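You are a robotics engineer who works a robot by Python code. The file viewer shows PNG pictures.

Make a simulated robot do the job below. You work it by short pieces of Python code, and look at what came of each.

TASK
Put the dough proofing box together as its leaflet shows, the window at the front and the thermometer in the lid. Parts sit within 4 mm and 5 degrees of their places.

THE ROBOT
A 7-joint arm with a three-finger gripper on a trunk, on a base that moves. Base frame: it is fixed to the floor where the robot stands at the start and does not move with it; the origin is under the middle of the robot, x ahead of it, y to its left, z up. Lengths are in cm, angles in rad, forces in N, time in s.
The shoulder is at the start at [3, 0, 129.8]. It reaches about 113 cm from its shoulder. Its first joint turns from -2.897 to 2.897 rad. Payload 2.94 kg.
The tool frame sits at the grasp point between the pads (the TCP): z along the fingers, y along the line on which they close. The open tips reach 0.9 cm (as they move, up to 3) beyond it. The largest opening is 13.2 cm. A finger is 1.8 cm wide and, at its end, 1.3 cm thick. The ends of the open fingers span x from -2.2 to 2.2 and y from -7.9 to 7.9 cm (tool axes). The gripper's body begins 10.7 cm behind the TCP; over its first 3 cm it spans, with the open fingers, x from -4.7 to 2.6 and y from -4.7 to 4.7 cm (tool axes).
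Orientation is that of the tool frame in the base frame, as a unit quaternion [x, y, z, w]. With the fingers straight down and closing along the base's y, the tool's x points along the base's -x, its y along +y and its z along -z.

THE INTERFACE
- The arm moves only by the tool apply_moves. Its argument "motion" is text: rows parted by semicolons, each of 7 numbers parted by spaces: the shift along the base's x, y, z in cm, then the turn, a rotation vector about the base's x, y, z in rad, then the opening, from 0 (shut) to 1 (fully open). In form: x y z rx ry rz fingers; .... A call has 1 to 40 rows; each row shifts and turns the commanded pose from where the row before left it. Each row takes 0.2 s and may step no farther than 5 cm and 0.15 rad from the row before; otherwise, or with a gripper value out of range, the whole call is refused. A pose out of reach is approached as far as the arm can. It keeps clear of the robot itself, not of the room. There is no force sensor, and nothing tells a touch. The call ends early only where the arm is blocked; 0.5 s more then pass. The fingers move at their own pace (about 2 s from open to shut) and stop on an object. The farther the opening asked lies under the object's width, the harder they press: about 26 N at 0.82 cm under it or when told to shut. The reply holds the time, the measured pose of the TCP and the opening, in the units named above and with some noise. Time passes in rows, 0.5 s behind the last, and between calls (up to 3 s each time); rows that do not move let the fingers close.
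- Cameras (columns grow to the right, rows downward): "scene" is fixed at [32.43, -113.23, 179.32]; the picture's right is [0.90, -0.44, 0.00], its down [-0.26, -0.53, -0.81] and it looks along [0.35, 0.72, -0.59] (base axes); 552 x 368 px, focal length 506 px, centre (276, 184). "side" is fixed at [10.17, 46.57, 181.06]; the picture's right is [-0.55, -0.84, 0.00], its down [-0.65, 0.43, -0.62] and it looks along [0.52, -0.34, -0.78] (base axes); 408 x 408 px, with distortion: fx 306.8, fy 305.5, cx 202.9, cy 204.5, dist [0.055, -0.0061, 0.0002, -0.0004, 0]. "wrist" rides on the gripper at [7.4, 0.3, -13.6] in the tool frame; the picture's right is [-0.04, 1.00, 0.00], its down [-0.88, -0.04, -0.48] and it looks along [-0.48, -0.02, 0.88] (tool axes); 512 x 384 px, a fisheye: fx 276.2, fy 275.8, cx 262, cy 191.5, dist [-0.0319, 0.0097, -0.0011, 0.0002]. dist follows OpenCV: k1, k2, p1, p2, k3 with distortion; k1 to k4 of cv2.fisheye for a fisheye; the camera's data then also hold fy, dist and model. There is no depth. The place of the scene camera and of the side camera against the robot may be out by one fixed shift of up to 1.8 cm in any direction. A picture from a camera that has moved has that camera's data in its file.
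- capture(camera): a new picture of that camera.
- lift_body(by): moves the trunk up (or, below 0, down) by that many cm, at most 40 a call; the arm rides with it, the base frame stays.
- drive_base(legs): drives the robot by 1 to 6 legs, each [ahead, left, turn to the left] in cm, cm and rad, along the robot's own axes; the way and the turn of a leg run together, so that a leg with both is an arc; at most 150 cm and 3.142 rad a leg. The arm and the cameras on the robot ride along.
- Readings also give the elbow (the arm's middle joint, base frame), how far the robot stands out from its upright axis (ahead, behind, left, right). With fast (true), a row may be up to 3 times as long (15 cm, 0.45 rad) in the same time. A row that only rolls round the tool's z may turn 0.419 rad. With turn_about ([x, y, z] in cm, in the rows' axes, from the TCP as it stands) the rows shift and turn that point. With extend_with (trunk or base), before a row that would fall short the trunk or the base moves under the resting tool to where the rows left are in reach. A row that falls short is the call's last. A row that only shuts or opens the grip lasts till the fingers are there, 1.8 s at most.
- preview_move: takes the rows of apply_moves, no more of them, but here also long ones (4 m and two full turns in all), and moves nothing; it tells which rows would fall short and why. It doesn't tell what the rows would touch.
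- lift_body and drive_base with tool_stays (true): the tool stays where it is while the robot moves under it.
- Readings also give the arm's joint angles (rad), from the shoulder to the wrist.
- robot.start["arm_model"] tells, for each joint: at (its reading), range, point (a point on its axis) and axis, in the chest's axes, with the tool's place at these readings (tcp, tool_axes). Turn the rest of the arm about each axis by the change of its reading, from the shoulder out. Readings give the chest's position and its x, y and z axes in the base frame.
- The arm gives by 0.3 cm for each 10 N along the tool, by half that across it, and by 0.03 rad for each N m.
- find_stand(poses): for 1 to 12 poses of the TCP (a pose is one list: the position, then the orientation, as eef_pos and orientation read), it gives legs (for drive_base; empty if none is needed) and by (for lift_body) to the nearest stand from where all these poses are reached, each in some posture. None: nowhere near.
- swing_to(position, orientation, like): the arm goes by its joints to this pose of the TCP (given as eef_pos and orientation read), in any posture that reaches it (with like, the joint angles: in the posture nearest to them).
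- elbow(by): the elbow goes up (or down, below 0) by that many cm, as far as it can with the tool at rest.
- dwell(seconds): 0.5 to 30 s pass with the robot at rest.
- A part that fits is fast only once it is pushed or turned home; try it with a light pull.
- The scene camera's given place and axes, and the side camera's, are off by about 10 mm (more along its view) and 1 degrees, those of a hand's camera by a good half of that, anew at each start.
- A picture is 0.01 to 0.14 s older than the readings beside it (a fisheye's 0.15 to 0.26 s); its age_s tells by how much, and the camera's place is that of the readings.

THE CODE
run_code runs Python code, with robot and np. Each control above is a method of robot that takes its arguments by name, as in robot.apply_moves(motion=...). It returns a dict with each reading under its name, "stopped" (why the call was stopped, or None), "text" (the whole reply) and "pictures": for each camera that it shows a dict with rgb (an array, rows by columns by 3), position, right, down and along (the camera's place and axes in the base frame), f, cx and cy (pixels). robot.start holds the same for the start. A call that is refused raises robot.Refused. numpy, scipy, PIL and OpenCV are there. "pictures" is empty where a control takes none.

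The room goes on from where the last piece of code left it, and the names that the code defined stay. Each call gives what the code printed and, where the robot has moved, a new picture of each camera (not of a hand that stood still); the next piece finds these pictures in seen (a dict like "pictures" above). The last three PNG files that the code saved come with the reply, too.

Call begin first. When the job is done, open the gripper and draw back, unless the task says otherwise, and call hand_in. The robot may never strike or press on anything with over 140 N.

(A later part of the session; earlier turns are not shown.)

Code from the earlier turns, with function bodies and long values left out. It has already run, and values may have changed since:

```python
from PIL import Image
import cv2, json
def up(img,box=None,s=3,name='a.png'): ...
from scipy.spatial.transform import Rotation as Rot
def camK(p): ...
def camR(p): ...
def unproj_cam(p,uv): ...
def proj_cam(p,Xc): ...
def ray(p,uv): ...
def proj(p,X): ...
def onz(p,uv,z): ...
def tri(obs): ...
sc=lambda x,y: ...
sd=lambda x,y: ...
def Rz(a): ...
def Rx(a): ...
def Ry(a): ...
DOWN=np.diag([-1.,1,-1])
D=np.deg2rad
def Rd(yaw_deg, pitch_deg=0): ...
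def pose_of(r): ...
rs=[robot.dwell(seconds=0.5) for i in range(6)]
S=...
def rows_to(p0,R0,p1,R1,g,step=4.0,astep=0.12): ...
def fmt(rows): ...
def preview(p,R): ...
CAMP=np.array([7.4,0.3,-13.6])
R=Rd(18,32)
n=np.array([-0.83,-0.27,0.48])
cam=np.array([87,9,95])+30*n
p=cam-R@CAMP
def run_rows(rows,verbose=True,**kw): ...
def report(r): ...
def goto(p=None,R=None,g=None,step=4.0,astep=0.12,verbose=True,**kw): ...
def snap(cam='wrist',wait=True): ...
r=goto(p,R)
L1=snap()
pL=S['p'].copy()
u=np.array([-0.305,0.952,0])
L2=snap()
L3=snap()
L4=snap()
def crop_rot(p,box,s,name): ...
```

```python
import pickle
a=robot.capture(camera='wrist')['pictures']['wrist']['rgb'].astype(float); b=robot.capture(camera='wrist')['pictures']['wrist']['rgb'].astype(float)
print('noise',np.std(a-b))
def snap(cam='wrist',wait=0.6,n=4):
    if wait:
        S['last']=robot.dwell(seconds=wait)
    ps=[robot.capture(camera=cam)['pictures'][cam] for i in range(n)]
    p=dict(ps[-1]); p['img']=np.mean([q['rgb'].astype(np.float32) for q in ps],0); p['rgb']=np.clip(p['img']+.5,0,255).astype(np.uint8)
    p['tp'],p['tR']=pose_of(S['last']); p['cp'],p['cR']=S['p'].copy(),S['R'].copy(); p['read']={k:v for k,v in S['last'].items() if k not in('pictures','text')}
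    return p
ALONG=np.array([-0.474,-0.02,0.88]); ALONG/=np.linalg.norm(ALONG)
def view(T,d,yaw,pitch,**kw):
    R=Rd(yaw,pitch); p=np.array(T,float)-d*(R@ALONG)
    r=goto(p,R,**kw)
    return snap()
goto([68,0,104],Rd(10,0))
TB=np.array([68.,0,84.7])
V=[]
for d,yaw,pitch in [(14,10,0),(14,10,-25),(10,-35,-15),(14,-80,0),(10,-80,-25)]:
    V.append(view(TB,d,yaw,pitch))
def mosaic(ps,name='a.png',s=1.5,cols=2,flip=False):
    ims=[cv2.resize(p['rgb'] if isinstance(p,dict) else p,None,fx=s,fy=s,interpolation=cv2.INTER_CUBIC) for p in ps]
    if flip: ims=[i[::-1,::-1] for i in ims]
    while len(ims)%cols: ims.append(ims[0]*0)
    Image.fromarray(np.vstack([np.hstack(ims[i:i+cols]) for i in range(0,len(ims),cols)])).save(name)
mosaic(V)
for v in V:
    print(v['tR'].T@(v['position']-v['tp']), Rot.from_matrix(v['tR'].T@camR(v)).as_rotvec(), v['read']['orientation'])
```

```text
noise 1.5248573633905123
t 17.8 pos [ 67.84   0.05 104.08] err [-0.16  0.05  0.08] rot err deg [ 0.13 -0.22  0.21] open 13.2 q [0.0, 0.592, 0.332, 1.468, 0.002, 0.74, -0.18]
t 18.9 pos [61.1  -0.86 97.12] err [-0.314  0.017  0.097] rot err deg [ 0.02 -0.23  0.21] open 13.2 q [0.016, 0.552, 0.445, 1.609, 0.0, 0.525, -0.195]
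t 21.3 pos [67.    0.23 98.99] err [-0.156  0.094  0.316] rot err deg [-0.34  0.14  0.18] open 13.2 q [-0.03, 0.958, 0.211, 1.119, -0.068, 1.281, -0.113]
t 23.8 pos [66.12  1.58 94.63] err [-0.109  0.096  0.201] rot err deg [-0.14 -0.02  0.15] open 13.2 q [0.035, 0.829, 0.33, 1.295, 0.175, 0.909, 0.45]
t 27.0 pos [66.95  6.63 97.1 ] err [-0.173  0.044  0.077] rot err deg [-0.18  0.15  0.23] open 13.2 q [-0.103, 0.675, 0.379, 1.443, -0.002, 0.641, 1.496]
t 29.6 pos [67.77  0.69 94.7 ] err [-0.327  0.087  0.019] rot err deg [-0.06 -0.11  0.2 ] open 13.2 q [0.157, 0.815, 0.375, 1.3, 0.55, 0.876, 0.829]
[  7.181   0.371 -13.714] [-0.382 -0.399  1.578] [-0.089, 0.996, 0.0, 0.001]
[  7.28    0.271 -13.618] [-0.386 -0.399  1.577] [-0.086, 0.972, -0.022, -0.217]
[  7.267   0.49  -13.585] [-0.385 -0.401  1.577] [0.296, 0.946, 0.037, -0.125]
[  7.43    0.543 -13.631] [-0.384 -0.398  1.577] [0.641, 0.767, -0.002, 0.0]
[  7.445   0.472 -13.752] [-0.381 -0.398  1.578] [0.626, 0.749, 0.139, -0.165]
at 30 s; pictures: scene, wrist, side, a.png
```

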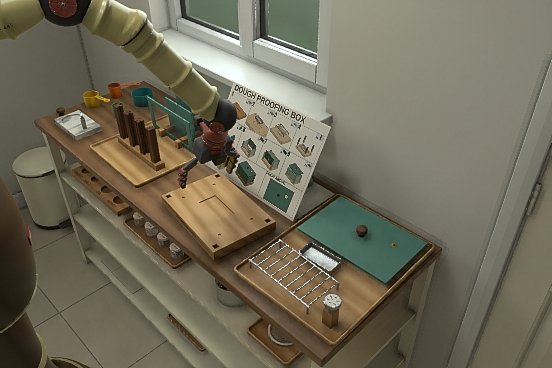

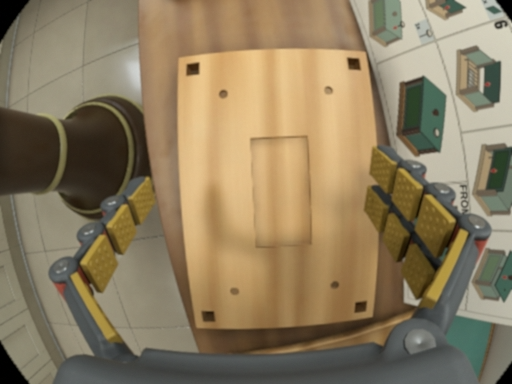

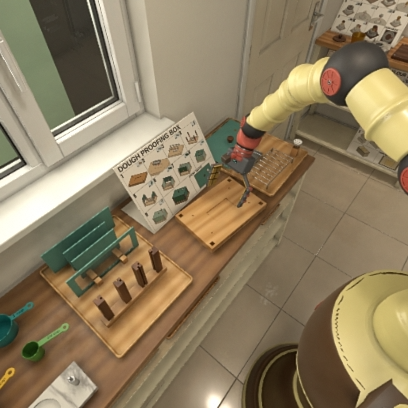

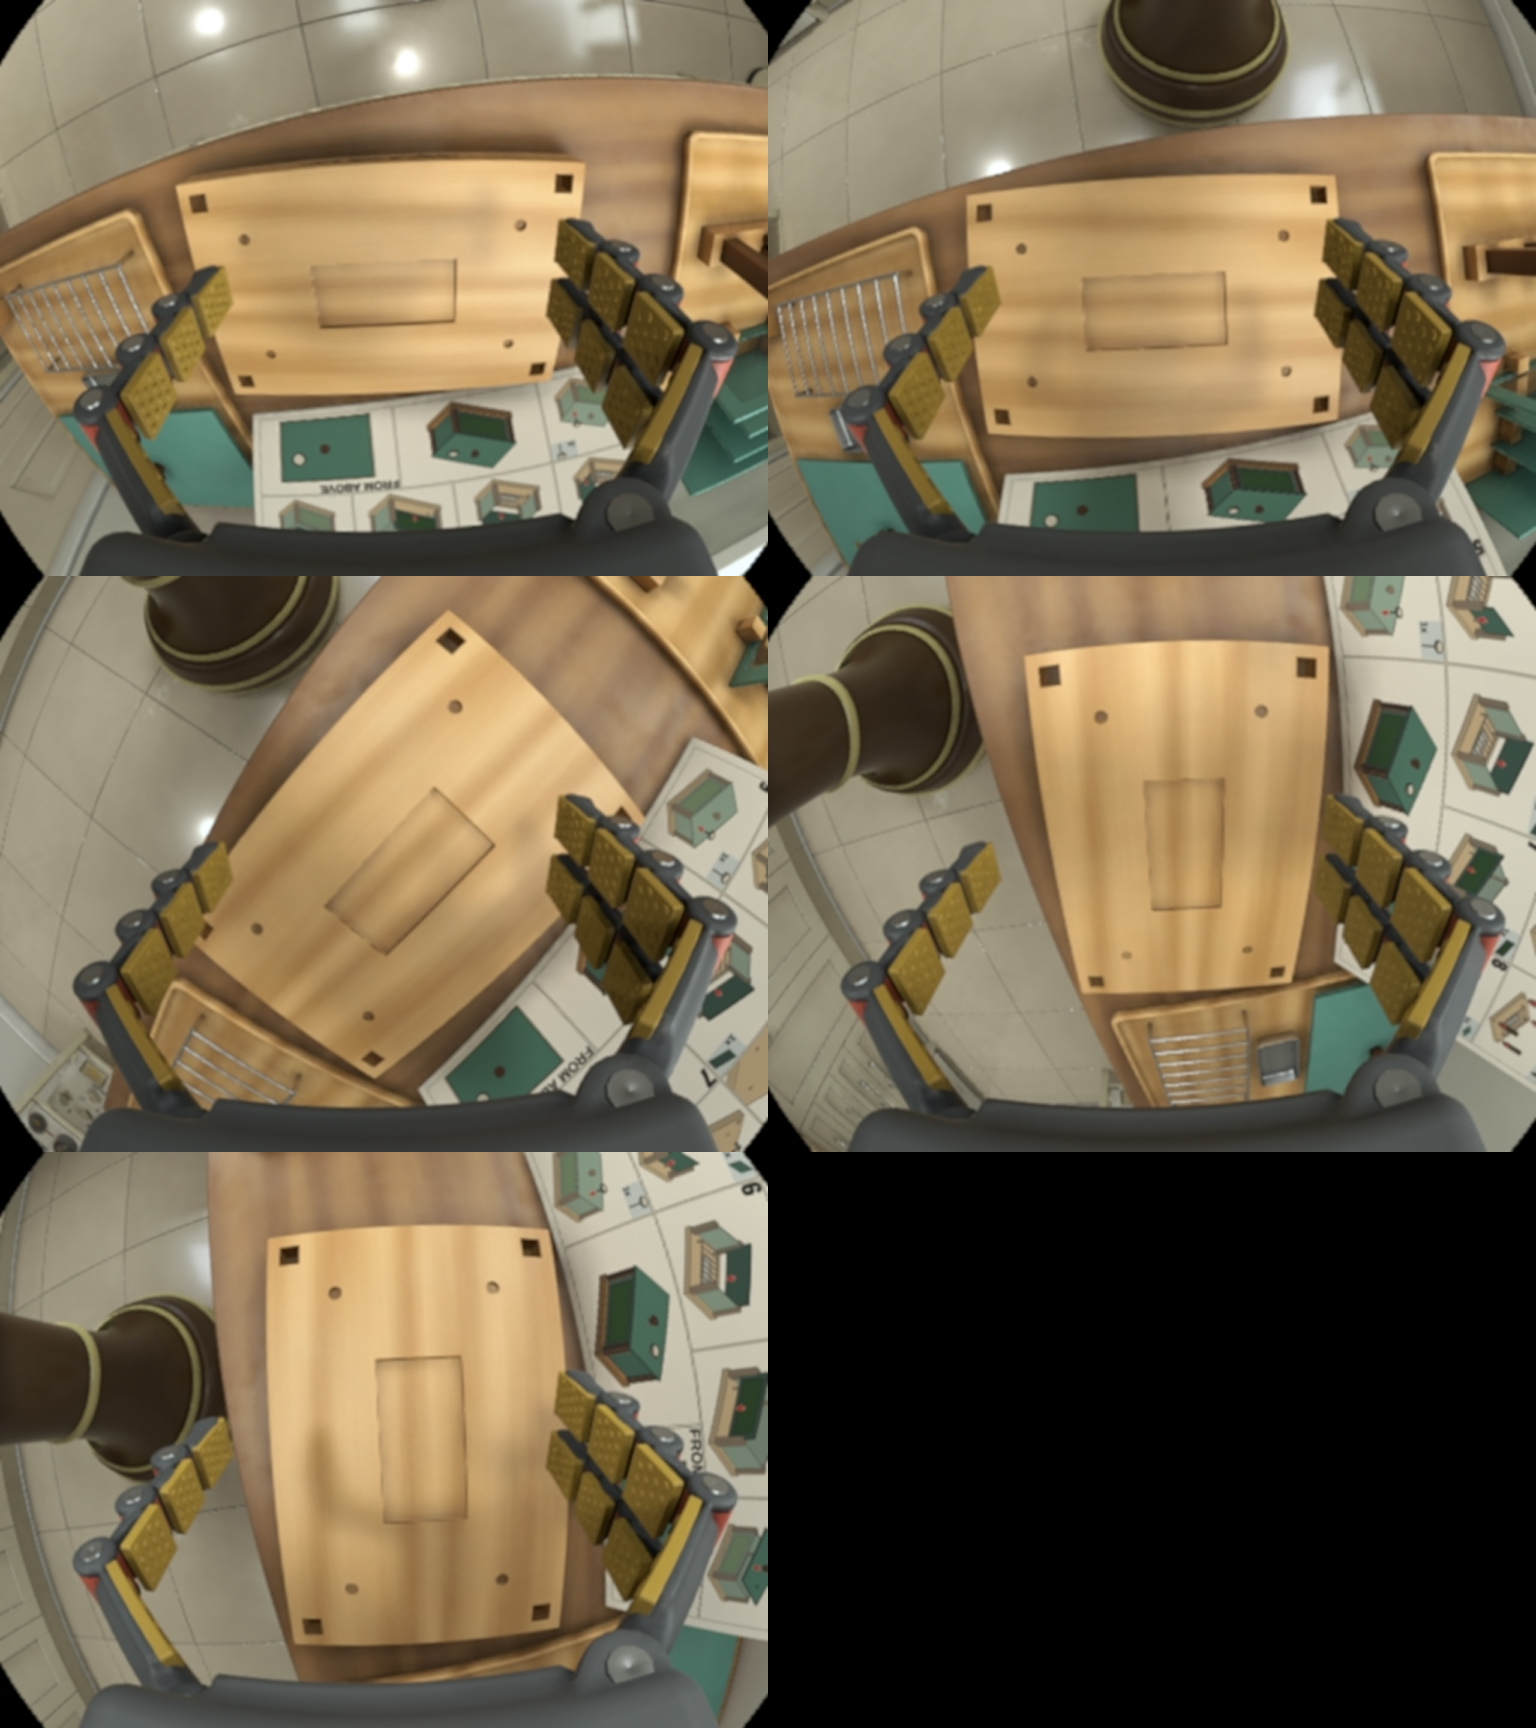

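```python
goto([68,0,102],Rd(10,0),verbose=False)
for d,yaw,pitch in [(7,10,-10),(12,55,0),(14,100,0),(9,100,-25),(16,145,-15),(24,100,-20),(24,10,-10)]:
    V.append(view(TB,d,yaw,pitch))
mosaic(V[5:],s=1.2,cols=3)
for v in V:
    print(v['tR'].T@(v['position']-v['tp']), v['cR'].T@(v['position']-v['cp']),Rot.from_matrix(v['tR'].T@camR(v)).as_rotvec(), v['read']['orientation'])
```

```text
t 35.2 pos [65.31 -0.06 91.32] err [-0.501  0.184 -0.024] rot err deg [-0.14  0.01  0.27] open 13.2 q [-0.01, 0.805, 0.424, 1.285, -0.045, 0.796, -0.134]
t 37.9 pos [64.36 -4.39 95.21] err [-0.18   0.133 -0.053] rot err deg [-0.35 -0.31  0.28] open 13.2 q [0.072, 0.609, 0.49, 1.463, -0.01, 0.567, -1.026]
t 40.9 pos [68.71 -6.34 97.14] err [-0.167  0.246  0.117] rot err deg [ 0.01 -0.16  0.07] open 13.2 q [0.099, 0.679, 0.431, 1.346, 0.002, 0.679, -1.845]
t 43.0 pos [67.88 -0.28 93.58] err [-0.033  0.263 -0.103] rot err deg [ 0.09 -0.1  -0.01] open 13.2 q [-0.171, 0.714, 0.541, 1.314, -0.719, 0.698, -0.984]
t 45.4 pos [ 70.62  -2.14 100.4 ] err [-0.213  0.234  0.133] rot err deg [-0.04 -0.16  0.15] open 13.2 q [-0.028, 0.593, 0.398, 1.52, -0.374, 0.436, -2.18]
t 47.8 pos [ 67.98  -3.03 108.74] err [-0.149  0.468  0.297] rot err deg [-0.1  -0.19  0.17] open 13.2 q [-0.094, 0.504, 0.393, 1.463, -0.496, 0.806, -1.3]
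t 51.8 pos [ 60.14  -0.47 107.52] err [-0.353  0.366  0.039] rot err deg [-0.06  0.13  0.03] open 13.2 q [-0.003, 0.449, 0.435, 1.499, -0.038, 0.929, -0.147]
[  7.181   0.371 -13.714] [  7.524   0.43  -13.787] [-0.382 -0.399  1.578] [-0.089, 0.996, 0.0, 0.001]
[  7.28    0.271 -13.618] [  7.521   0.457 -13.878] [-0.386 -0.399  1.577] [-0.086, 0.972, -0.022, -0.217]
[  7.267   0.49  -13.585] [  7.388   0.478 -13.736] [-0.385 -0.401  1.577] [0.296, 0.946, 0.037, -0.125]
[  7.43    0.543 -13.631] [  7.526   0.359 -13.707] [-0.384 -0.398  1.577] [0.641, 0.767, -0.002, 0.0]
[  7.445   0.472 -13.752] [  7.607   0.138 -13.686] [-0.381 -0.398  1.578] [0.626, 0.749, 0.139, -0.165]
[  7.248   0.397 -13.647] [  7.598   0.593 -13.573] [-0.38  -0.4    1.579] [-0.089, 0.992, -0.009, -0.088]
[  7.43    0.102 -13.687] [  7.385   0.457 -13.687] [-0.384 -0.399  1.578] [-0.463, 0.886, -0.005, 0.0]
[  7.595   0.222 -13.619] [  7.309   0.382 -13.747] [-0.383 -0.399  1.58 ] [0.766, -0.642, 0.001, -0.001]
[  7.246   0.179 -13.689] [  6.911   0.178 -13.7  ] [-0.38  -0.4    1.578] [0.748, -0.628, 0.166, 0.14]
[  7.584   0.257 -13.704] [  7.258   0.189 -13.949] [-0.382 -0.399  1.579] [0.945, -0.298, 0.126, 0.039]
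[  7.276   0.268 -13.608] [  6.964   0.292 -13.935] [-0.382 -0.396  1.578] [0.755, -0.632, 0.135, 0.111]
[  7.298   0.203 -13.841] [  7.54    0.637 -13.861] [-0.381 -0.4    1.578] [-0.088, 0.992, -0.008, -0.088]
at 52 s; pictures: scene, wrist, side, a.png
```

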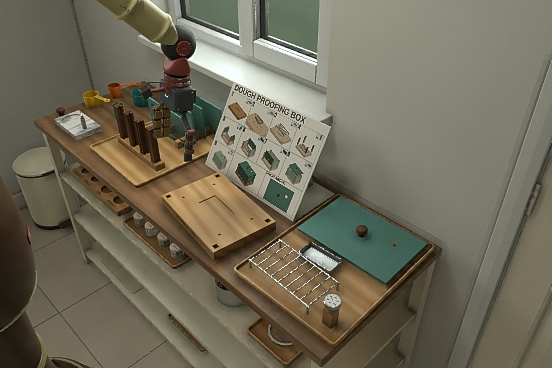

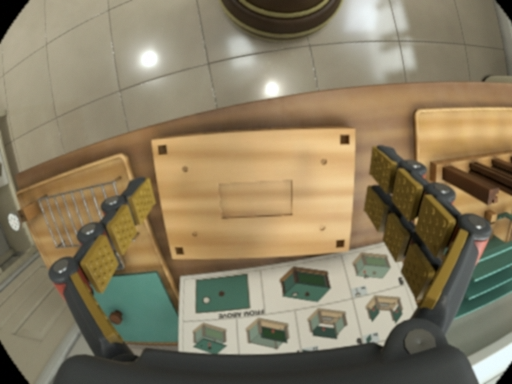

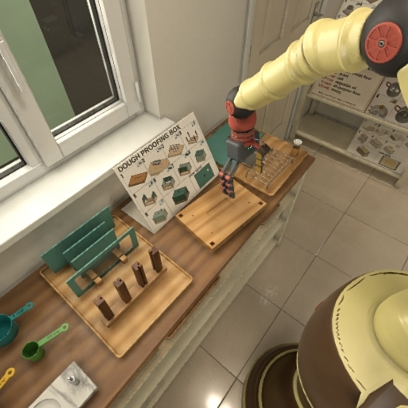

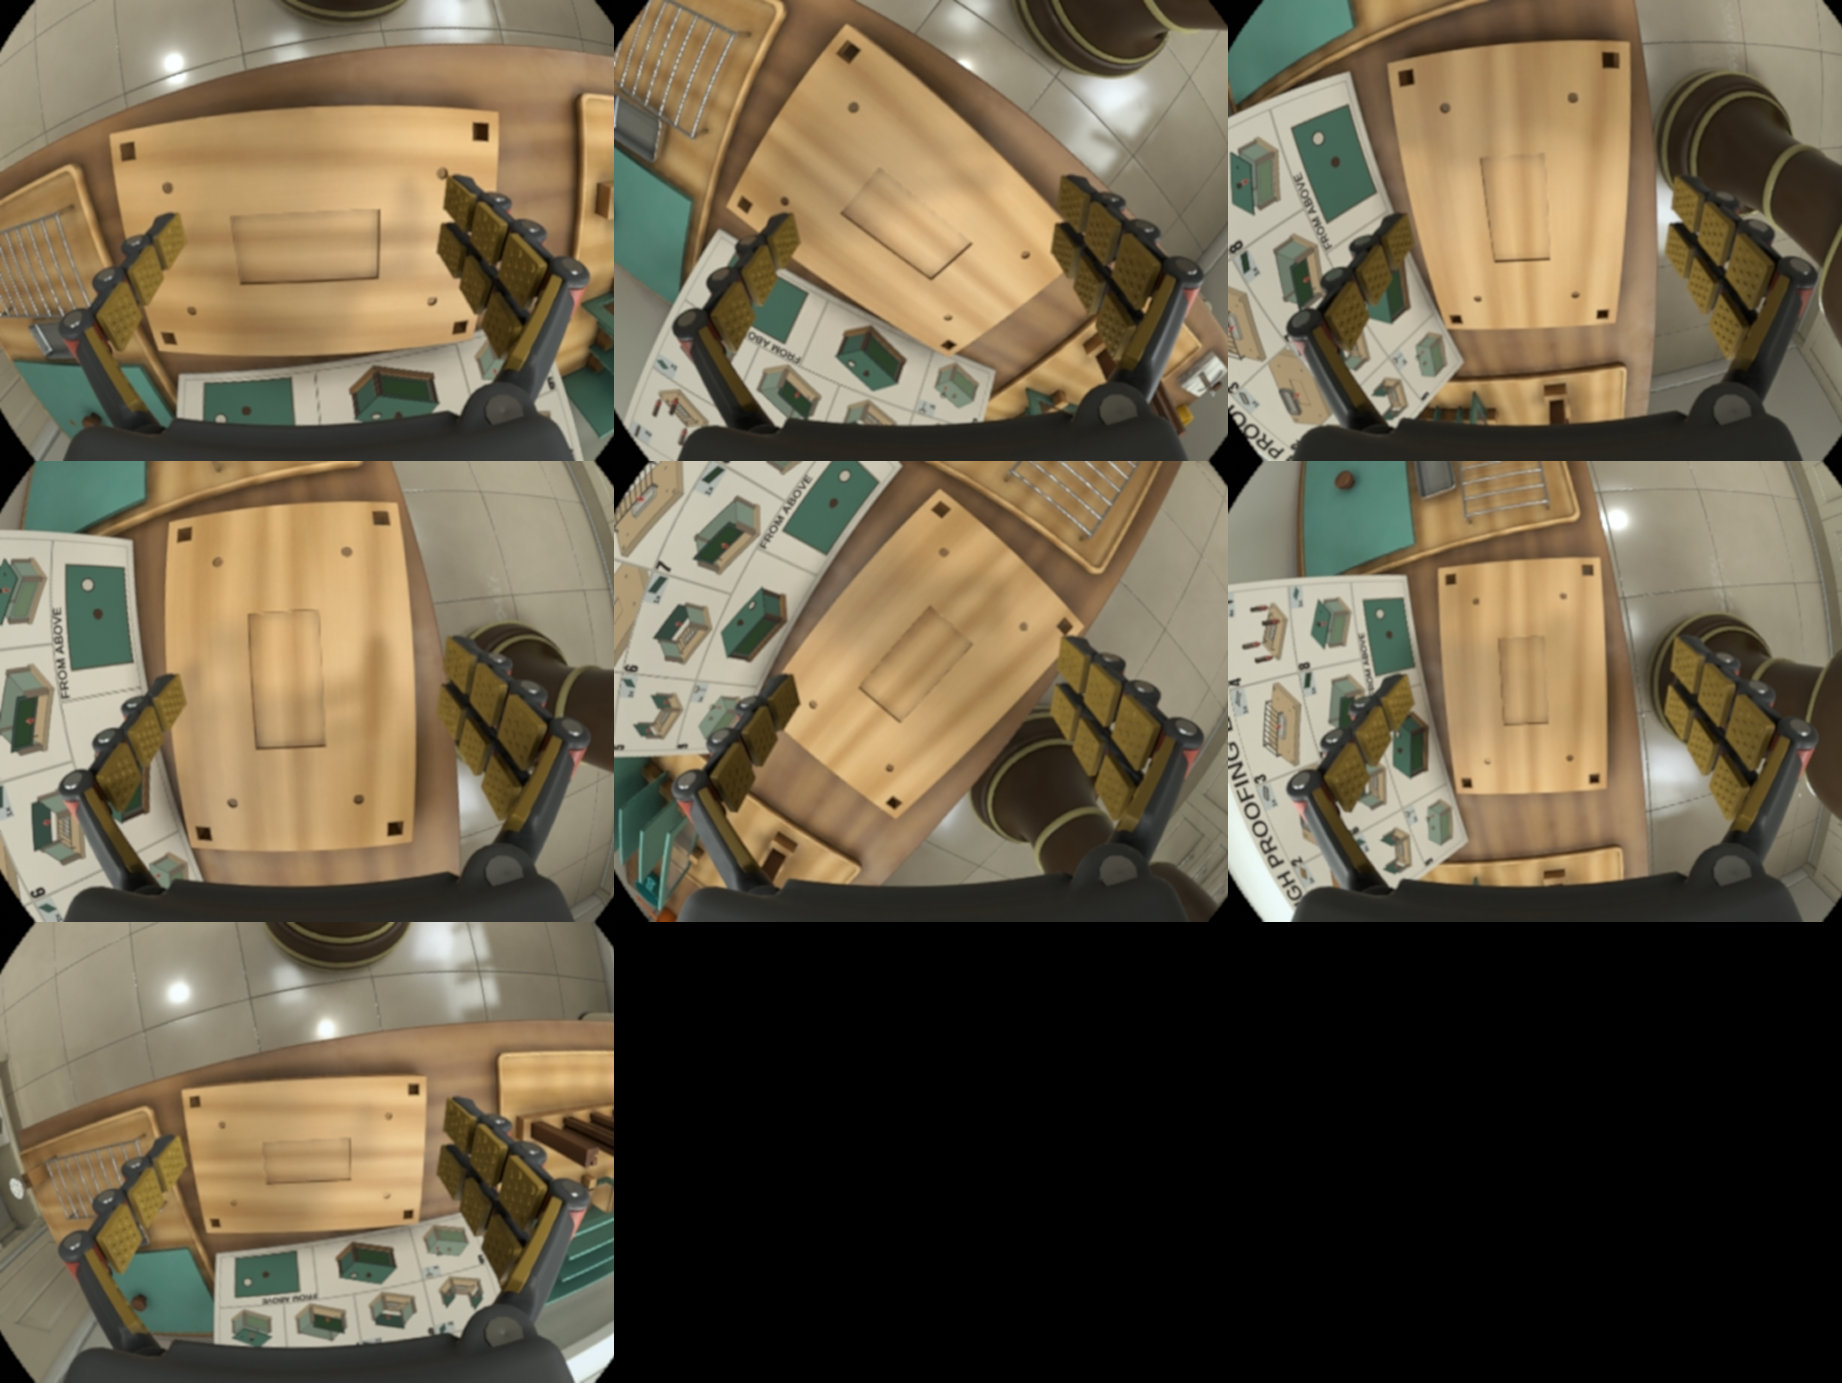

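```python
from scipy.optimize import least_squares
from scipy import ndimage as ndi
GM=np.zeros((384,512),np.uint8)
cv2.fillPoly(GM,[np.array([(150,174),(158,205),(118,265),(106,295),(140,345),(170,348),(380,342),(392,322),(410,305),(400,275),(362,212),(368,143),(395,143),(428,163),(458,186),(460,205),(493,218),(493,240),(450,325),(475,360),(485,384),(48,384),(60,355),(88,350),(47,275),(52,257),(72,250),(76,225),(96,215),(100,196),(128,178)])],1)
yy,xx=np.mgrid[:384,:512]; CIRC=np.hypot(xx-262,yy-191.5)>285
MOPEN=(GM>0)|CIRC
HE=np.zeros(6)  # correction of the given camera pose, in camera axes: shift cm, rotvec
def cam_fix(v,he=None,dv=None):
    he=HE if he is None else he
    R=v.setdefault('R0',camR(v)) if 'R0' not in v else v['R0']
    o=np.array(v['position'],float)
    if v.get('model')=='fisheye':
        o=o+R@he[:3]; R=R@Rot.from_rotvec(he[3:6]).as_matrix()
    if dv is None: dv=v.get('dv')
    if dv is not None:
        o=o+dv[:3]; R=Rot.from_rotvec(dv[3:6]).as_matrix()@R
    return o,R
def P(v,X,he=None,dv=None):
    o,R=cam_fix(v,he,dv); return proj_cam(v,(np.array(X,float).reshape(-1,3)-o)@R)
def RAY(v,uv):
    o,R=cam_fix(v); return o,unproj_cam(v,uv)@R.T
def ONZ(v,uv,z):
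    o,d=RAY(v,uv); return o+d*((z-o[2])/d[:,2])[:,None]
def TRI(obs):
    A=np.zeros((3,3));b=np.zeros(3);rs=[]
    for p,uv in obs:
        o,d=RAY(p,uv); d=d[0]; M=np.eye(3)-np.outer(d,d); A+=M;b+=M@o; rs.append((o,M))
    X=np.linalg.solve(A,b)
    return X,[round(float(np.linalg.norm(M@(X-o))),2) for o,M in rs]
X0=np.array([tri([(V[0],np.array(a)/1.5),(V[4],(np.array(b)-[0,1152])/1.5)])[0] for a,b in [((564,183),(289,1255)),((538,369),(531,1247)),((246,381),(541,1612)),((198,203),(312,1626))]])
print(X0)
def blob(v,uv,r=11):
    g=v['img'].mean(2); x,y=np.round(uv).astype(int)
    if x<r or y<r or x>511-r or y>383-r or MOPEN[y-5:y+6,x-5:x+6].any(): return None
    w=g[y-r:y+r+1,x-r:x+r+1]; m=MOPEN[y-r:y+r+1,x-r:x+r+1]
    bg=np.percentile(w[~m],75); lab,nl=ndi.label((w<bg*0.66)&~m)
    best=None
    for i in range(1,nl+1):
        q=lab==i
        if q[0].any() or q[-1].any() or q[:,0].any() or q[:,-1].any() or q.sum()<12: continue
        c=np.array(ndi.center_of_mass(q))[::-1]+[x-r,y-r]
        if best is None or np.linalg.norm(c-uv)<np.linalg.norm(best-uv): best=c
    return best
obs=[]
for i,v in enumerate(V):
    for j,uv in enumerate(P(v,X0)):
        c=blob(v,uv,15)
        if c is not None: obs.append((i,j,c))
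print(len(obs))
def res(x):
    return np.concatenate([P(V[i],x[6+3*j:9+3*j],x[:6])[0]-c for i,j,c in obs])
s=least_squares(res,np.r_[np.zeros(6),X0.ravel()],loss='soft_l1')
print(s.x[:3],np.rad2deg(s.x[3:6]),s.x[6:].reshape(4,3),np.std(s.fun))
for (i,j,c),e in zip(obs,s.fun.reshape(-1,2)): print(i,j,e.round(2),end=' | ')
HE=s.x[:6].copy(); XH=s.x[6:].reshape(4,3)
```

```text
[[ 58.663  11.831  82.829]
 [ 75.893  15.124  82.648]
 [ 81.233 -12.092  82.265]
 [ 63.712 -15.184  82.682]]
42
[-0.037  0.012  0.225] [-0.386  0.672 -0.314] [[ 58.882  11.875  82.385]
 [ 76.153  15.278  82.358]
 [ 81.443 -11.793  82.332]
 [ 64.217 -15.162  82.382]] 0.42855194872469304
0 0 [-0.13  0.06] | 0 1 [ 0.07 -0.13] | 0 2 [-0.05 -0.82] | 0 3 [-0.09 -0.53] | 1 0 [-0.15 -0.23] | 1 1 [-0.12 -0.38] | 1 2 [-0.1  -0.01] | 1 3 [-0.1  -0.27] | 2 0 [-0.1  -0.91] | 2 2 [-0.24 -0.21] | 3 0 [-0.67 -0.24] | 3 1 [-0.62 -0.41] | 3 2 [-0.12  0.27] | 3 3 [-0.5   0.02] | 4 0 [1.34 0.54] | 4 1 [0.63 0.91] | 4 2 [0.57 0.1 ] | 4 3 [0.99 0.43] | 5 0 [-0.42  0.56] | 5 1 [-0.33  0.29] | 5 2 [ 0.03 -0.04] | 5 3 [0.06 0.44] | 6 1 [0.06 0.78] | 6 2 [0.03 0.14] | 7 0 [-0.13  0.38] | 7 1 [-0.22  0.07] | 7 2 [-0.46  0.28] | 7 3 [-0.62  0.14] | 8 0 [ 0.53 -0.19] | 8 1 [ 0.39 -0.09] | 8 2 [ 0.43 -0.75] | 8 3 [ 0.68 -0.44] | 9 0 [-0.04 -0.25] | 9 2 [-0.45  0.17] | 10 0 [0.02 0.2 ] | 10 1 [-0.24  0.46] | 10 2 [-0.63  0.08] | 10 3 [-0.13  0.3 ] | 11 0 [0.4  0.26] | 11 1 [ 0.22 -0.09] | 11 2 [ 0.29 -0.65] | 11 3 [ 0.75 -0.42] |
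at 52 s; pictures: none, as the robot has not moved
```

```python
def seg(a,b,n=None,trim=0.12,ds=0.6):
    a=np.array(a,float);b=np.array(b,float);L=np.linalg.norm(b-a)
    t=np.linspace(trim,1-trim,n)[:,None]
    return a+(b-a)*t, np.tile((b-a)/L,(n,1))
def circ(c,r,n=12,a0=0,a1=2*np.pi):
    t=np.linspace(a0,a1,n,endpoint=False)
    return np.array(c)+r*np.c_[np.cos(t),np.sin(t),0*t], np.c_[-np.sin(t),np.cos(t),0*t]
def rect(cx,cy,hx,hy,z,n=(3,3),trim=0.25):
    c=[(cx-hx,cy-hy,z),(cx+hx,cy-hy,z),(cx+hx,cy+hy,z),(cx-hx,cy+hy,z)]
    return [seg(c[i],c[(i+1)%4],n[i%2],trim) for i in range(4)]
def cat(items): return np.vstack([i[0] for i in items]),np.vstack([i[1] for i in items])
def xf(PT,R,t): return PT[0]@R.T+t,PT[1]@R.T
def find_edges(v,Pw,Tw,w=3.0,mask=None,pol=None,thr=3.0,he=None,dv=None,chan=None,sig=0.0):
    uv=P(v,Pw,he,dv); t=P(v,Pw+0.02*Tw,he,dv)-uv; tl=np.linalg.norm(t,axis=1); t/=np.maximum(tl,1e-9)[:,None]; nr=np.c_[-t[:,1],t[:,0]]
    ss=np.arange(-w-1,w+1.01,0.25)
    img=v['img'] if chan is None else chan(v['img'])[...,None]
    prof=0
    for k in(-1,0,1):
        q=uv[:,None,:]+ss[None,:,None]*nr[:,None,:]+k*t[:,None,:]
        prof=prof+np.stack([cv2.remap(np.ascontiguousarray(img[...,c],np.float32),q[...,0].astype(np.float32),q[...,1].astype(np.float32),cv2.INTER_CUBIC,borderMode=cv2.BORDER_REPLICATE) for c in range(img.shape[2])],-1)/3
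    g=ndi.gaussian_filter1d(prof,2.0,axis=1,order=1)*4
    mag=np.sqrt((g**2).mean(2))
    if pol is not None:
        sg=g.mean(2)*np.asarray(pol)[:,None]; mag=np.where((sg>=0),mag,0)
    inner=np.abs(ss)<=w
    mm=mag*inner
    k=mm.argmax(1); i=np.arange(len(k)); k=np.clip(k,1,len(ss)-2)
    a,b,c=mag[i,k-1],mag[i,k],mag[i,k+1]
    ok=(b>=a)&(b>=c)&(b>thr)
    s=ss[k]+0.25*np.clip(0.5*(a-c)/np.minimum(a-2*b+c,-1e-9),-1,1)
    e=uv+s[:,None]*nr
    H,W=img.shape[:2]
    ok&=(e[:,0]>3)&(e[:,0]<W-4)&(e[:,1]>3)&(e[:,1]<H-4)
    if mask is not None:
        ei=np.clip(np.round(e).astype(int),0,[W-1,H-1]); ok&=~mask[ei[:,1],ei[:,0]]
    return e,nr,ok,b
def draw(v,Pw,s=3,box=None,name='a.png',extra=None,col=(255,0,0),ret=False):
    im=v['rgb']
    x0,y0=(0,0) if box is None else box[:2]
    if box is not None: im=im[box[1]:box[3],box[0]:box[2]]
    im=cv2.resize(np.ascontiguousarray(im),None,fx=s,fy=s,interpolation=cv2.INTER_CUBIC)
    def dots(uv,c):
        for u in uv:
            q=((u-[x0,y0]+.5)*s-.5)
            if np.all(np.abs(q)<5000): cv2.circle(im,(int(round(q[0]*16)),int(round(q[1]*16))),20,c,-1,cv2.LINE_AA,4)
    if Pw is not None: dots(P(v,Pw),col)
    if extra is not None: dots(extra,(0,255,255))
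    if ret: return im
    Image.fromarray(im).save(name)
# base model: x,y,z,yaw, half sizes, hole offsets, hole half, rack holes, radius, recess
def base_local(b):
    it=rect(0,0,b[4],b[5],0,(16,24),0.03)
    for sx in(-1,1):
        for sy in(-1,1):
            it+=rect(sx*b[6],sy*b[7],b[8],b[8],0,(2,2),0.33)
            it.append(circ((sx*b[9],sy*b[10],0),b[11],8))
    return cat(it)
def base_model(b): return xf(base_local(b),Rz(b[3]),b[:3])
c=XH.mean(0); e=(XH[1]-XH[0]+XH[2]-XH[3])/2; f=(XH[0]-XH[3]+XH[1]-XH[2])/2
yaw=(np.arctan2(e[1],e[0])+np.arctan2(-f[0],f[1]))/2
loc=lambda X:(np.array(X)-c)@Rz(yaw)
print(c,np.rad2deg(yaw),np.linalg.norm(e),np.linalg.norm(f))
print(loc(ONZ(V[4],(np.array([(268,1238),(548,1229),(559,1628),(294,1644),(335,1293),(493,1287),(502,1579),(352,1589),(376,1359),(461,1356),(467,1518),(384,1523)])-[0,1152]+.5)/1.5-.5,c[2])))
```

```text
[70.174  0.05  82.364] 11.107631174896614 17.578069720497226 27.570777637627614
[[-10.567  15.579   0.   ]
 [ 10.421  15.609   0.   ]
 [ 10.502 -15.615   0.   ]
 [-10.629 -15.511   0.   ]
 [ -5.584  10.566   0.   ]
 [  5.472  10.615   0.   ]
 [  5.428 -10.459   0.   ]
 [ -5.578 -10.519   0.   ]
 [ -2.948   5.687   0.   ]
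 [  2.806   5.659   0.   ]
 [  2.801  -5.512   0.   ]
 [ -2.976  -5.534   0.   ]]
at 52 s; pictures: none, as the robot has not moved
```

```python
B=np.r_[c,yaw,10.52,15.58,8.79,13.79,0.7,5.5,10.55,0.35]
DVS=np.array([.05,.05,.05,.002,.002,.002])
def joint_fit(views,model,x0,fit_he=False,fit_dv=True,ws=(3,2,1.5),masks=None,prior=None,free=None,dvs=None,pol=None,thr=3.0,verbose=True,sigpx=0.4,chan=None,vis=None):
    global HE
    x=np.array(x0,float); nx=len(x); free=np.arange(nx) if free is None else np.array(free)
    dvs=DVS if dvs is None else dvs
    he=HE.copy(); dv=np.array([v.get('dv',np.zeros(6)) for v in views])
    for w in ws:
        Pw,Tw=model(x); E=[]
        for i,v in enumerate(views):
            m=masks[i] if masks is not None else (v.get('mask',MOPEN) if v.get('model')=='fisheye' else None)
            e,nr,ok,b=find_edges(v,Pw,Tw,w,m,pol,thr,he,dv[i],chan)
            if vis is not None: ok&=vis(x,v,Pw)
            E.append((e[ok],nr[ok],ok))
        def unpack(z):
            xx=x.copy(); xx[free]=z[:len(free)]; k=len(free); h=he; d=dv
            if fit_he: h=z[k:k+6]; k+=6
            if fit_dv: d=z[k:].reshape(-1,6)
            return xx,h,d
        def res(z):
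            xx,h,d=unpack(z); Pw,_=model(xx); r=[]
            for i,v in enumerate(views):
                e,nr,ok=E[i]
                if ok.any(): r.append(((P(v,Pw[ok],h,d[i])-e)*nr).sum(1)/sigpx)
            r=np.concatenate(r); r=r/np.sqrt(np.sqrt(1+r*r/2))*1.0 if False else np.sign(r)*np.sqrt(2*np.log1p(r*r/2))
            ex=[]
            if fit_dv: ex.append((d/dvs).ravel())
            if prior is not None: ex.append(prior(xx))
            return np.concatenate([r]+ex)
        z0=np.r_[x[free],he if fit_he else [],dv.ravel() if fit_dv else []]
        s=least_squares(res,z0,x_scale='jac',max_nfev=25)
        x,he,dv=unpack(s.x)
    Pw,_=model(x)
    rms=[]
    for i,v in enumerate(views):
        e,nr,ok=E[i]; r=((P(v,Pw[ok],he,dv[i])-e)*nr).sum(1) if ok.any() else np.zeros(1); rms.append((int(ok.sum()),round(float(np.median(np.abs(r))*1.48),2)))
        v['edges']=e
        if fit_dv: v['dv']=dv[i].copy()
    if fit_he: HE=he.copy()
    try: sd=np.sqrt(np.diag(np.linalg.pinv(s.jac.T@s.jac)))[:len(free)]
    except Exception: sd=None
    if verbose: print('fit',x,'\n sd',sd,'\n n,rms',rms)
    return x
B=joint_fit(V,base_model,B,fit_he=True)
print(HE[:3],np.rad2deg(HE[3:]),np.rad2deg(B[3]))
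for v in V: print(v['dv'][:3],np.rad2deg(v['dv'][3:]), 'cam in tool', v['tR'].T@(cam_fix(v)[0]-v['tp']))
draw(V[4],base_model(B)[0],4,(160,30,400,350),'a.png')
```

```text
fit [70.168  0.013 82.388  0.173 10.549 15.567  8.835 13.855  0.702  5.525 10.544  0.442] 
 sd [0.023 0.023 0.108 0.004 0.032 0.047 0.027 0.042 0.004 0.017 0.032 0.003] 
 n,rms [(128, 0.13), (130, 0.13), (106, 0.11), (140, 0.12), (135, 0.13), (123, 0.12), (122, 0.18), (144, 0.17), (140, 0.12), (122, 0.1), (142, 0.17), (142, 0.16)]
[0.065 0.017 0.069] [-0.385  0.456  0.864] 9.888419447093552
[-0.01  -0.014 -0.016] [-0.022  0.037  0.006] cam in tool [  7.142   0.422 -13.646]
[-0.011  0.007  0.032] [0.019 0.046 0.02 ] cam in tool [  7.252   0.343 -13.591]
[-0.061  0.017  0.06 ] [0.04  0.092 0.01 ] cam in tool [  7.289   0.532 -13.575]
[-0.027  0.022  0.047] [ 0.012  0.13  -0.011] cam in tool [  7.406   0.583 -13.625]
[ 0.064 -0.033 -0.08 ] [ 0.019 -0.061 -0.011] cam in tool [  7.322   0.592 -13.646]
[ 0.039 -0.022 -0.058] [-0.011 -0.022 -0.017] cam in tool [  7.153   0.432 -13.543]
[ 0.003 -0.01   0.047] [ 0.099 -0.068 -0.026] cam in tool [  7.385   0.157 -13.681]
[0.02  0.022 0.016] [ 0.048 -0.074  0.047] cam in tool [  7.526   0.262 -13.582]
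[-0.022 -0.038  0.026] [-0.02   0.074 -0.034] cam in tool [  7.237   0.27  -13.646]
[-0.003  0.016 -0.067] [ 0.043 -0.001  0.008] cam in tool [  7.504   0.309 -13.59 ]
[-0.009  0.004  0.056] [0.062 0.008 0.009] cam in tool [  7.24    0.339 -13.61 ]
[ 0.017  0.029 -0.064] [ 0.115  0.053 -0.078] cam in tool [  7.215   0.292 -13.73 ]
at 52 s; pictures: a.png
```

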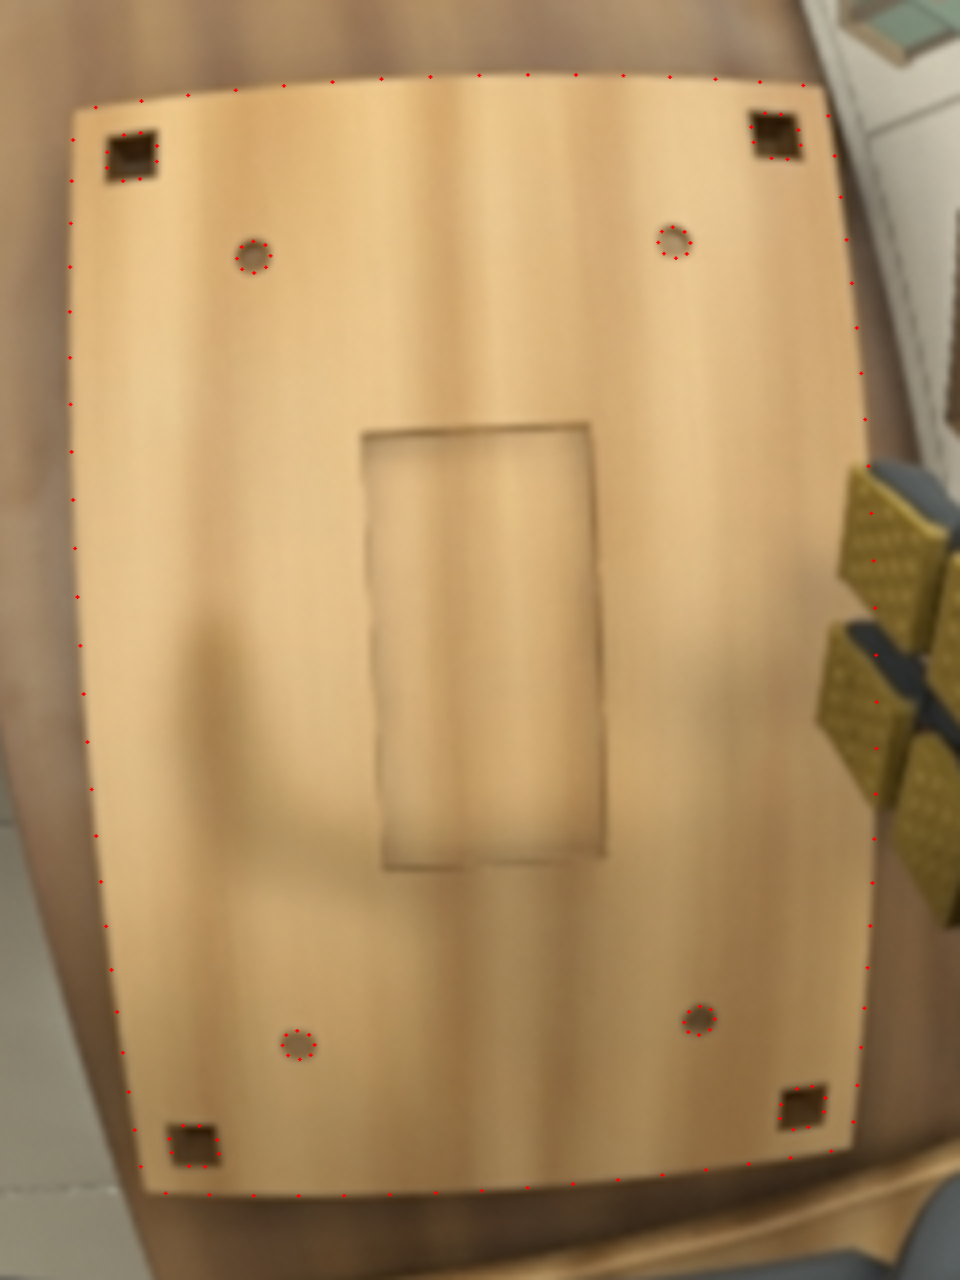

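```python
Rb=Rz(B[3]); cb=B[:3].copy()
for off,d,yaw,pitch in [((0,13,0),17,10,-15),((0,-17,0),14,10,-15),((-4,-12,0),12,10,10),((-4,10,0),14,10,10),((0,-13,0),14,-80,-10),((0,13,0),17,-80,-10)]:
    V.append(view(cb+Rb@off,d,yaw,pitch))
B=joint_fit(V,base_model,B,fit_he=True,ws=(6,4,2,1.5))
print(HE[:3],np.rad2deg(HE[3:]),np.rad2deg(B[3]))
for v in V: print(v['dv'][:3],np.rad2deg(v['dv'][3:]), 'cam in tool', v['tR'].T@(cam_fix(v)[0]-v['tp']))
mosaic([draw(v,base_model(B)[0],1.2,ret=True) for v in V[12:]],s=1,cols=3)
```

```text
t 54.4 pos [63.59 12.93 99.13] err [-0.434  0.455  0.202] rot err deg [-0.28  0.1   0.22] open 13.2 q [-0.206, 0.728, 0.4, 1.264, 0.005, 1.009, 0.026]
t 57.7 pos [ 69.73 -16.49  96.13] err [-0.136  0.528  0.121] rot err deg [-0.17  0.11  0.21] open 13.2 q [0.206, 0.93, 0.323, 1.038, -0.112, 1.089, -0.319]
t 59.5 pos [ 60.61 -13.25  91.66] err [-0.313  0.301 -0.142] rot err deg [-0.38 -0.29 -0.13] open 13.2 q [0.26, 0.515, 0.67, 1.525, 0.264, 0.269, -0.682]
t 62.0 pos [55.81  8.2  93.51] err [-0.107  0.253  0.138] rot err deg [-0.4  -0.17 -0.01] open 13.2 q [-0.154, 0.419, 0.653, 1.737, -0.01, 0.154, -0.01]
t 65.8 pos [71.62 -8.28 95.51] err [-0.293  0.135 -0.167] rot err deg [-0.18  0.32  0.12] open 13.2 q [0.185, 0.831, 0.353, 1.211, 0.222, 0.819, 1.051]
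t 68.8 pos [66.95 17.83 98.08] err [-0.394 -0.307 -0.444] rot err deg [-0.26  0.37  0.38] open 13.2 q [-0.202, 0.691, 0.403, 1.354, 0.271, 0.707, 1.386]
fit [70.152  0.006 82.488  0.176 10.487 15.478  8.783 13.774  0.697  5.493 10.483  0.437] 
 sd [0.019 0.018 0.08  0.002 0.017 0.025 0.015 0.023 0.003 0.01  0.017 0.003] 
 n,rms [(128, 0.13), (130, 0.13), (106, 0.12), (140, 0.13), (135, 0.13), (123, 0.12), (122, 0.18), (144, 0.15), (140, 0.13), (122, 0.11), (142, 0.18), (142, 0.16), (119, 0.13), (112, 0.15), (112, 0.14), (118, 0.13), (85, 0.13), (127, 0.14)]
[0.059 0.02  0.145] [-0.377  0.515  0.711] 10.06975564595956
[ 0.023 -0.032 -0.021] [-0.039  0.012  0.008] cam in tool [  7.075   0.391 -13.576]
[-0.009 -0.007  0.022] [-0.032  0.037  0.043] cam in tool [  7.21    0.322 -13.516]
[-0.065 -0.001  0.07 ] [-0.007  0.094  0.025] cam in tool [  7.247   0.507 -13.522]
[-0.04  -0.019  0.039] [-0.028  0.148  0.002] cam in tool [  7.329   0.556 -13.553]
[ 0.055 -0.041 -0.067] [-0.007 -0.024  0.011] cam in tool [  7.283   0.574 -13.595]
[ 0.049 -0.04  -0.028] [-0.036 -0.04  -0.005] cam in tool [  7.114   0.404 -13.509]
[ 0.033 -0.013  0.051] [ 0.114 -0.089 -0.012] cam in tool [  7.333   0.123 -13.62 ]
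[0.031 0.043 0.009] [ 0.073 -0.082  0.062] cam in tool [  7.469   0.239 -13.51 ]
[-0.018 -0.046  0.047] [-0.017  0.044 -0.011] cam in tool [  7.215   0.26  -13.596]
[-0.008  0.025 -0.086] [0.069 0.002 0.023] cam in tool [  7.452   0.296 -13.508]
[0.002 0.013 0.001] [ 0.067 -0.019  0.028] cam in tool [  7.176   0.319 -13.495]
[ 0.051  0.017 -0.115] [ 0.071  0.036 -0.074] cam in tool [  7.137   0.267 -13.62 ]
[-0.028  0.019  0.038] [ 0.007  0.07  -0.017] cam in tool [  7.214   0.357 -13.548]
[-0.069  0.014  0.011] [-0.045  0.057 -0.021] cam in tool [  7.342   0.336 -13.496]
[-0.02  -0.038  0.054] [ 0.007 -0.138 -0.061] cam in tool [  7.116   0.316 -13.576]
[-0.062  0.079 -0.012] [0.193 0.024 0.048] cam in tool [  7.058   0.274 -13.537]
[ 0.039 -0.011  0.043] [ 0.06  -0.086 -0.032] cam in tool [  7.188   0.294 -13.581]
[ 0.036  0.038 -0.055] [ 0.176 -0.087  0.   ] cam in tool [  7.256   0.607 -13.672]
at 69 s; pictures: scene, wrist, side, a.png
```

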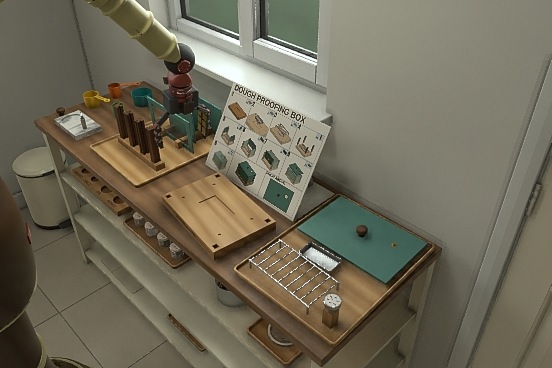

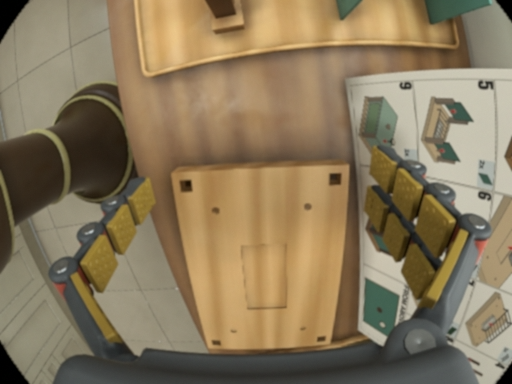

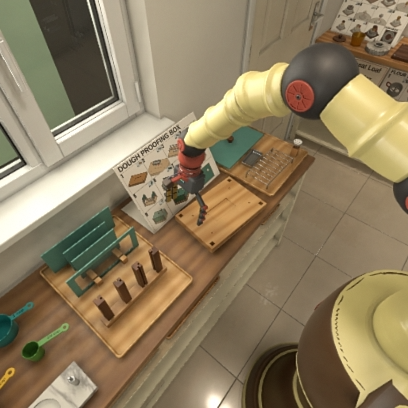

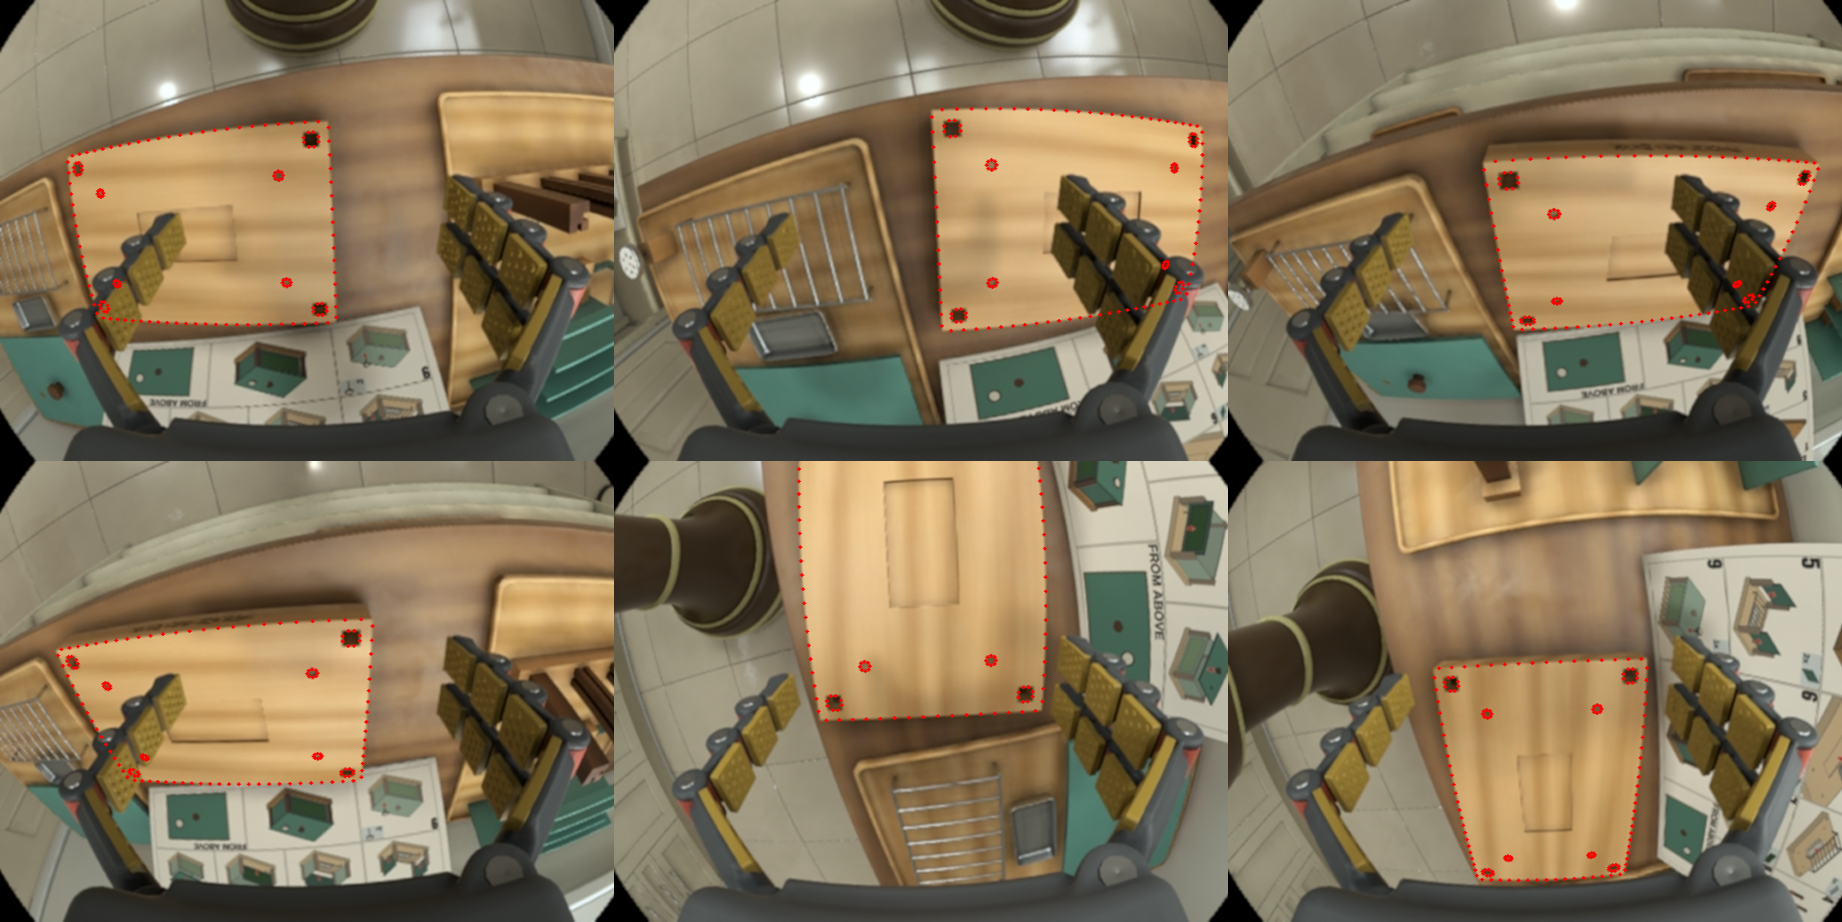

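```python
B[4:8]=[10.5,15.5,8.8,13.8]; B[9:11]=[5.5,10.5]
B=joint_fit(V,base_model,B,fit_he=True,ws=(2,1.5),free=[0,1,2,3,8,11])
print(HE[:3],np.rad2deg(HE[3:]),np.rad2deg(B[3]))
TC_p=np.mean([v['tR'].T@(cam_fix(v)[0]-v['tp']) for v in V],0)
TC_R=Rot.from_matrix([v['tR'].T@cam_fix(v)[1] for v in V]).mean().as_matrix()
print(TC_p,TC_R)
goto([62,5,106],Rd(-40,0),verbose=False)
goto([45,-30,108],Rd(70,0))
def grip(g,wait=2):
    return run_rows([[0,0,0,0,0,0,g]]*(1+wait),verbose=False)
G={};GS={}
for g in [1,0.85,0.7,0.55,0.4,0.3,0.2,0.1,0.05,0]:
    r=grip(g); G[g]=snap(); GS[g]=snap('scene',0); print(g,G[g]['read']['opening'])
mosaic([G[g] for g in G][1:],'a.png',s=1.2,cols=3)
uv=proj(GS[1],S['p'])[0].astype(int); print(uv)
mosaic([GS[g]['rgb'][uv[1]-70:uv[1]+30,uv[0]-50:uv[0]+50] for g in GS],'b.png',s=3.5,cols=5)
```

```text
fit [70.152  0.006 82.492  0.176 10.5   15.5    8.8   13.8    0.698  5.5   10.5    0.437] 
 sd [0.019 0.018 0.08  0.002 0.003 0.002] 
 n,rms [(128, 0.14), (130, 0.15), (106, 0.13), (140, 0.11), (135, 0.14), (123, 0.11), (122, 0.19), (144, 0.16), (140, 0.13), (122, 0.09), (142, 0.17), (142, 0.17), (119, 0.13), (112, 0.14), (112, 0.14), (118, 0.13), (85, 0.15), (128, 0.16)]
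[0.06  0.023 0.094] [-0.374  0.514  0.716] 10.06413957512933
[  7.256   0.359 -13.603] [[-0.05  -0.875 -0.481]
 [ 0.999 -0.051 -0.012]
 [-0.014 -0.481  0.877]]
t 75.4 pos [ 44.84 -29.99 107.99] err [-0.16  0.01 -0.01] rot err deg [-0.09 -0.07  0.05] open 13.2 q [0.623, 0.239, 0.506, 1.775, -0.002, 0.618, -1.845]
1 13.2
0.85 11.2
0.7 9.2
0.55 7.26
0.4 5.27
0.3 4.0
0.2 2.6
0.1 1.27
0.05 0.67
0 0.0
[156 230]
at 94 s; pictures: scene, wrist, side, a.png, b.png
```

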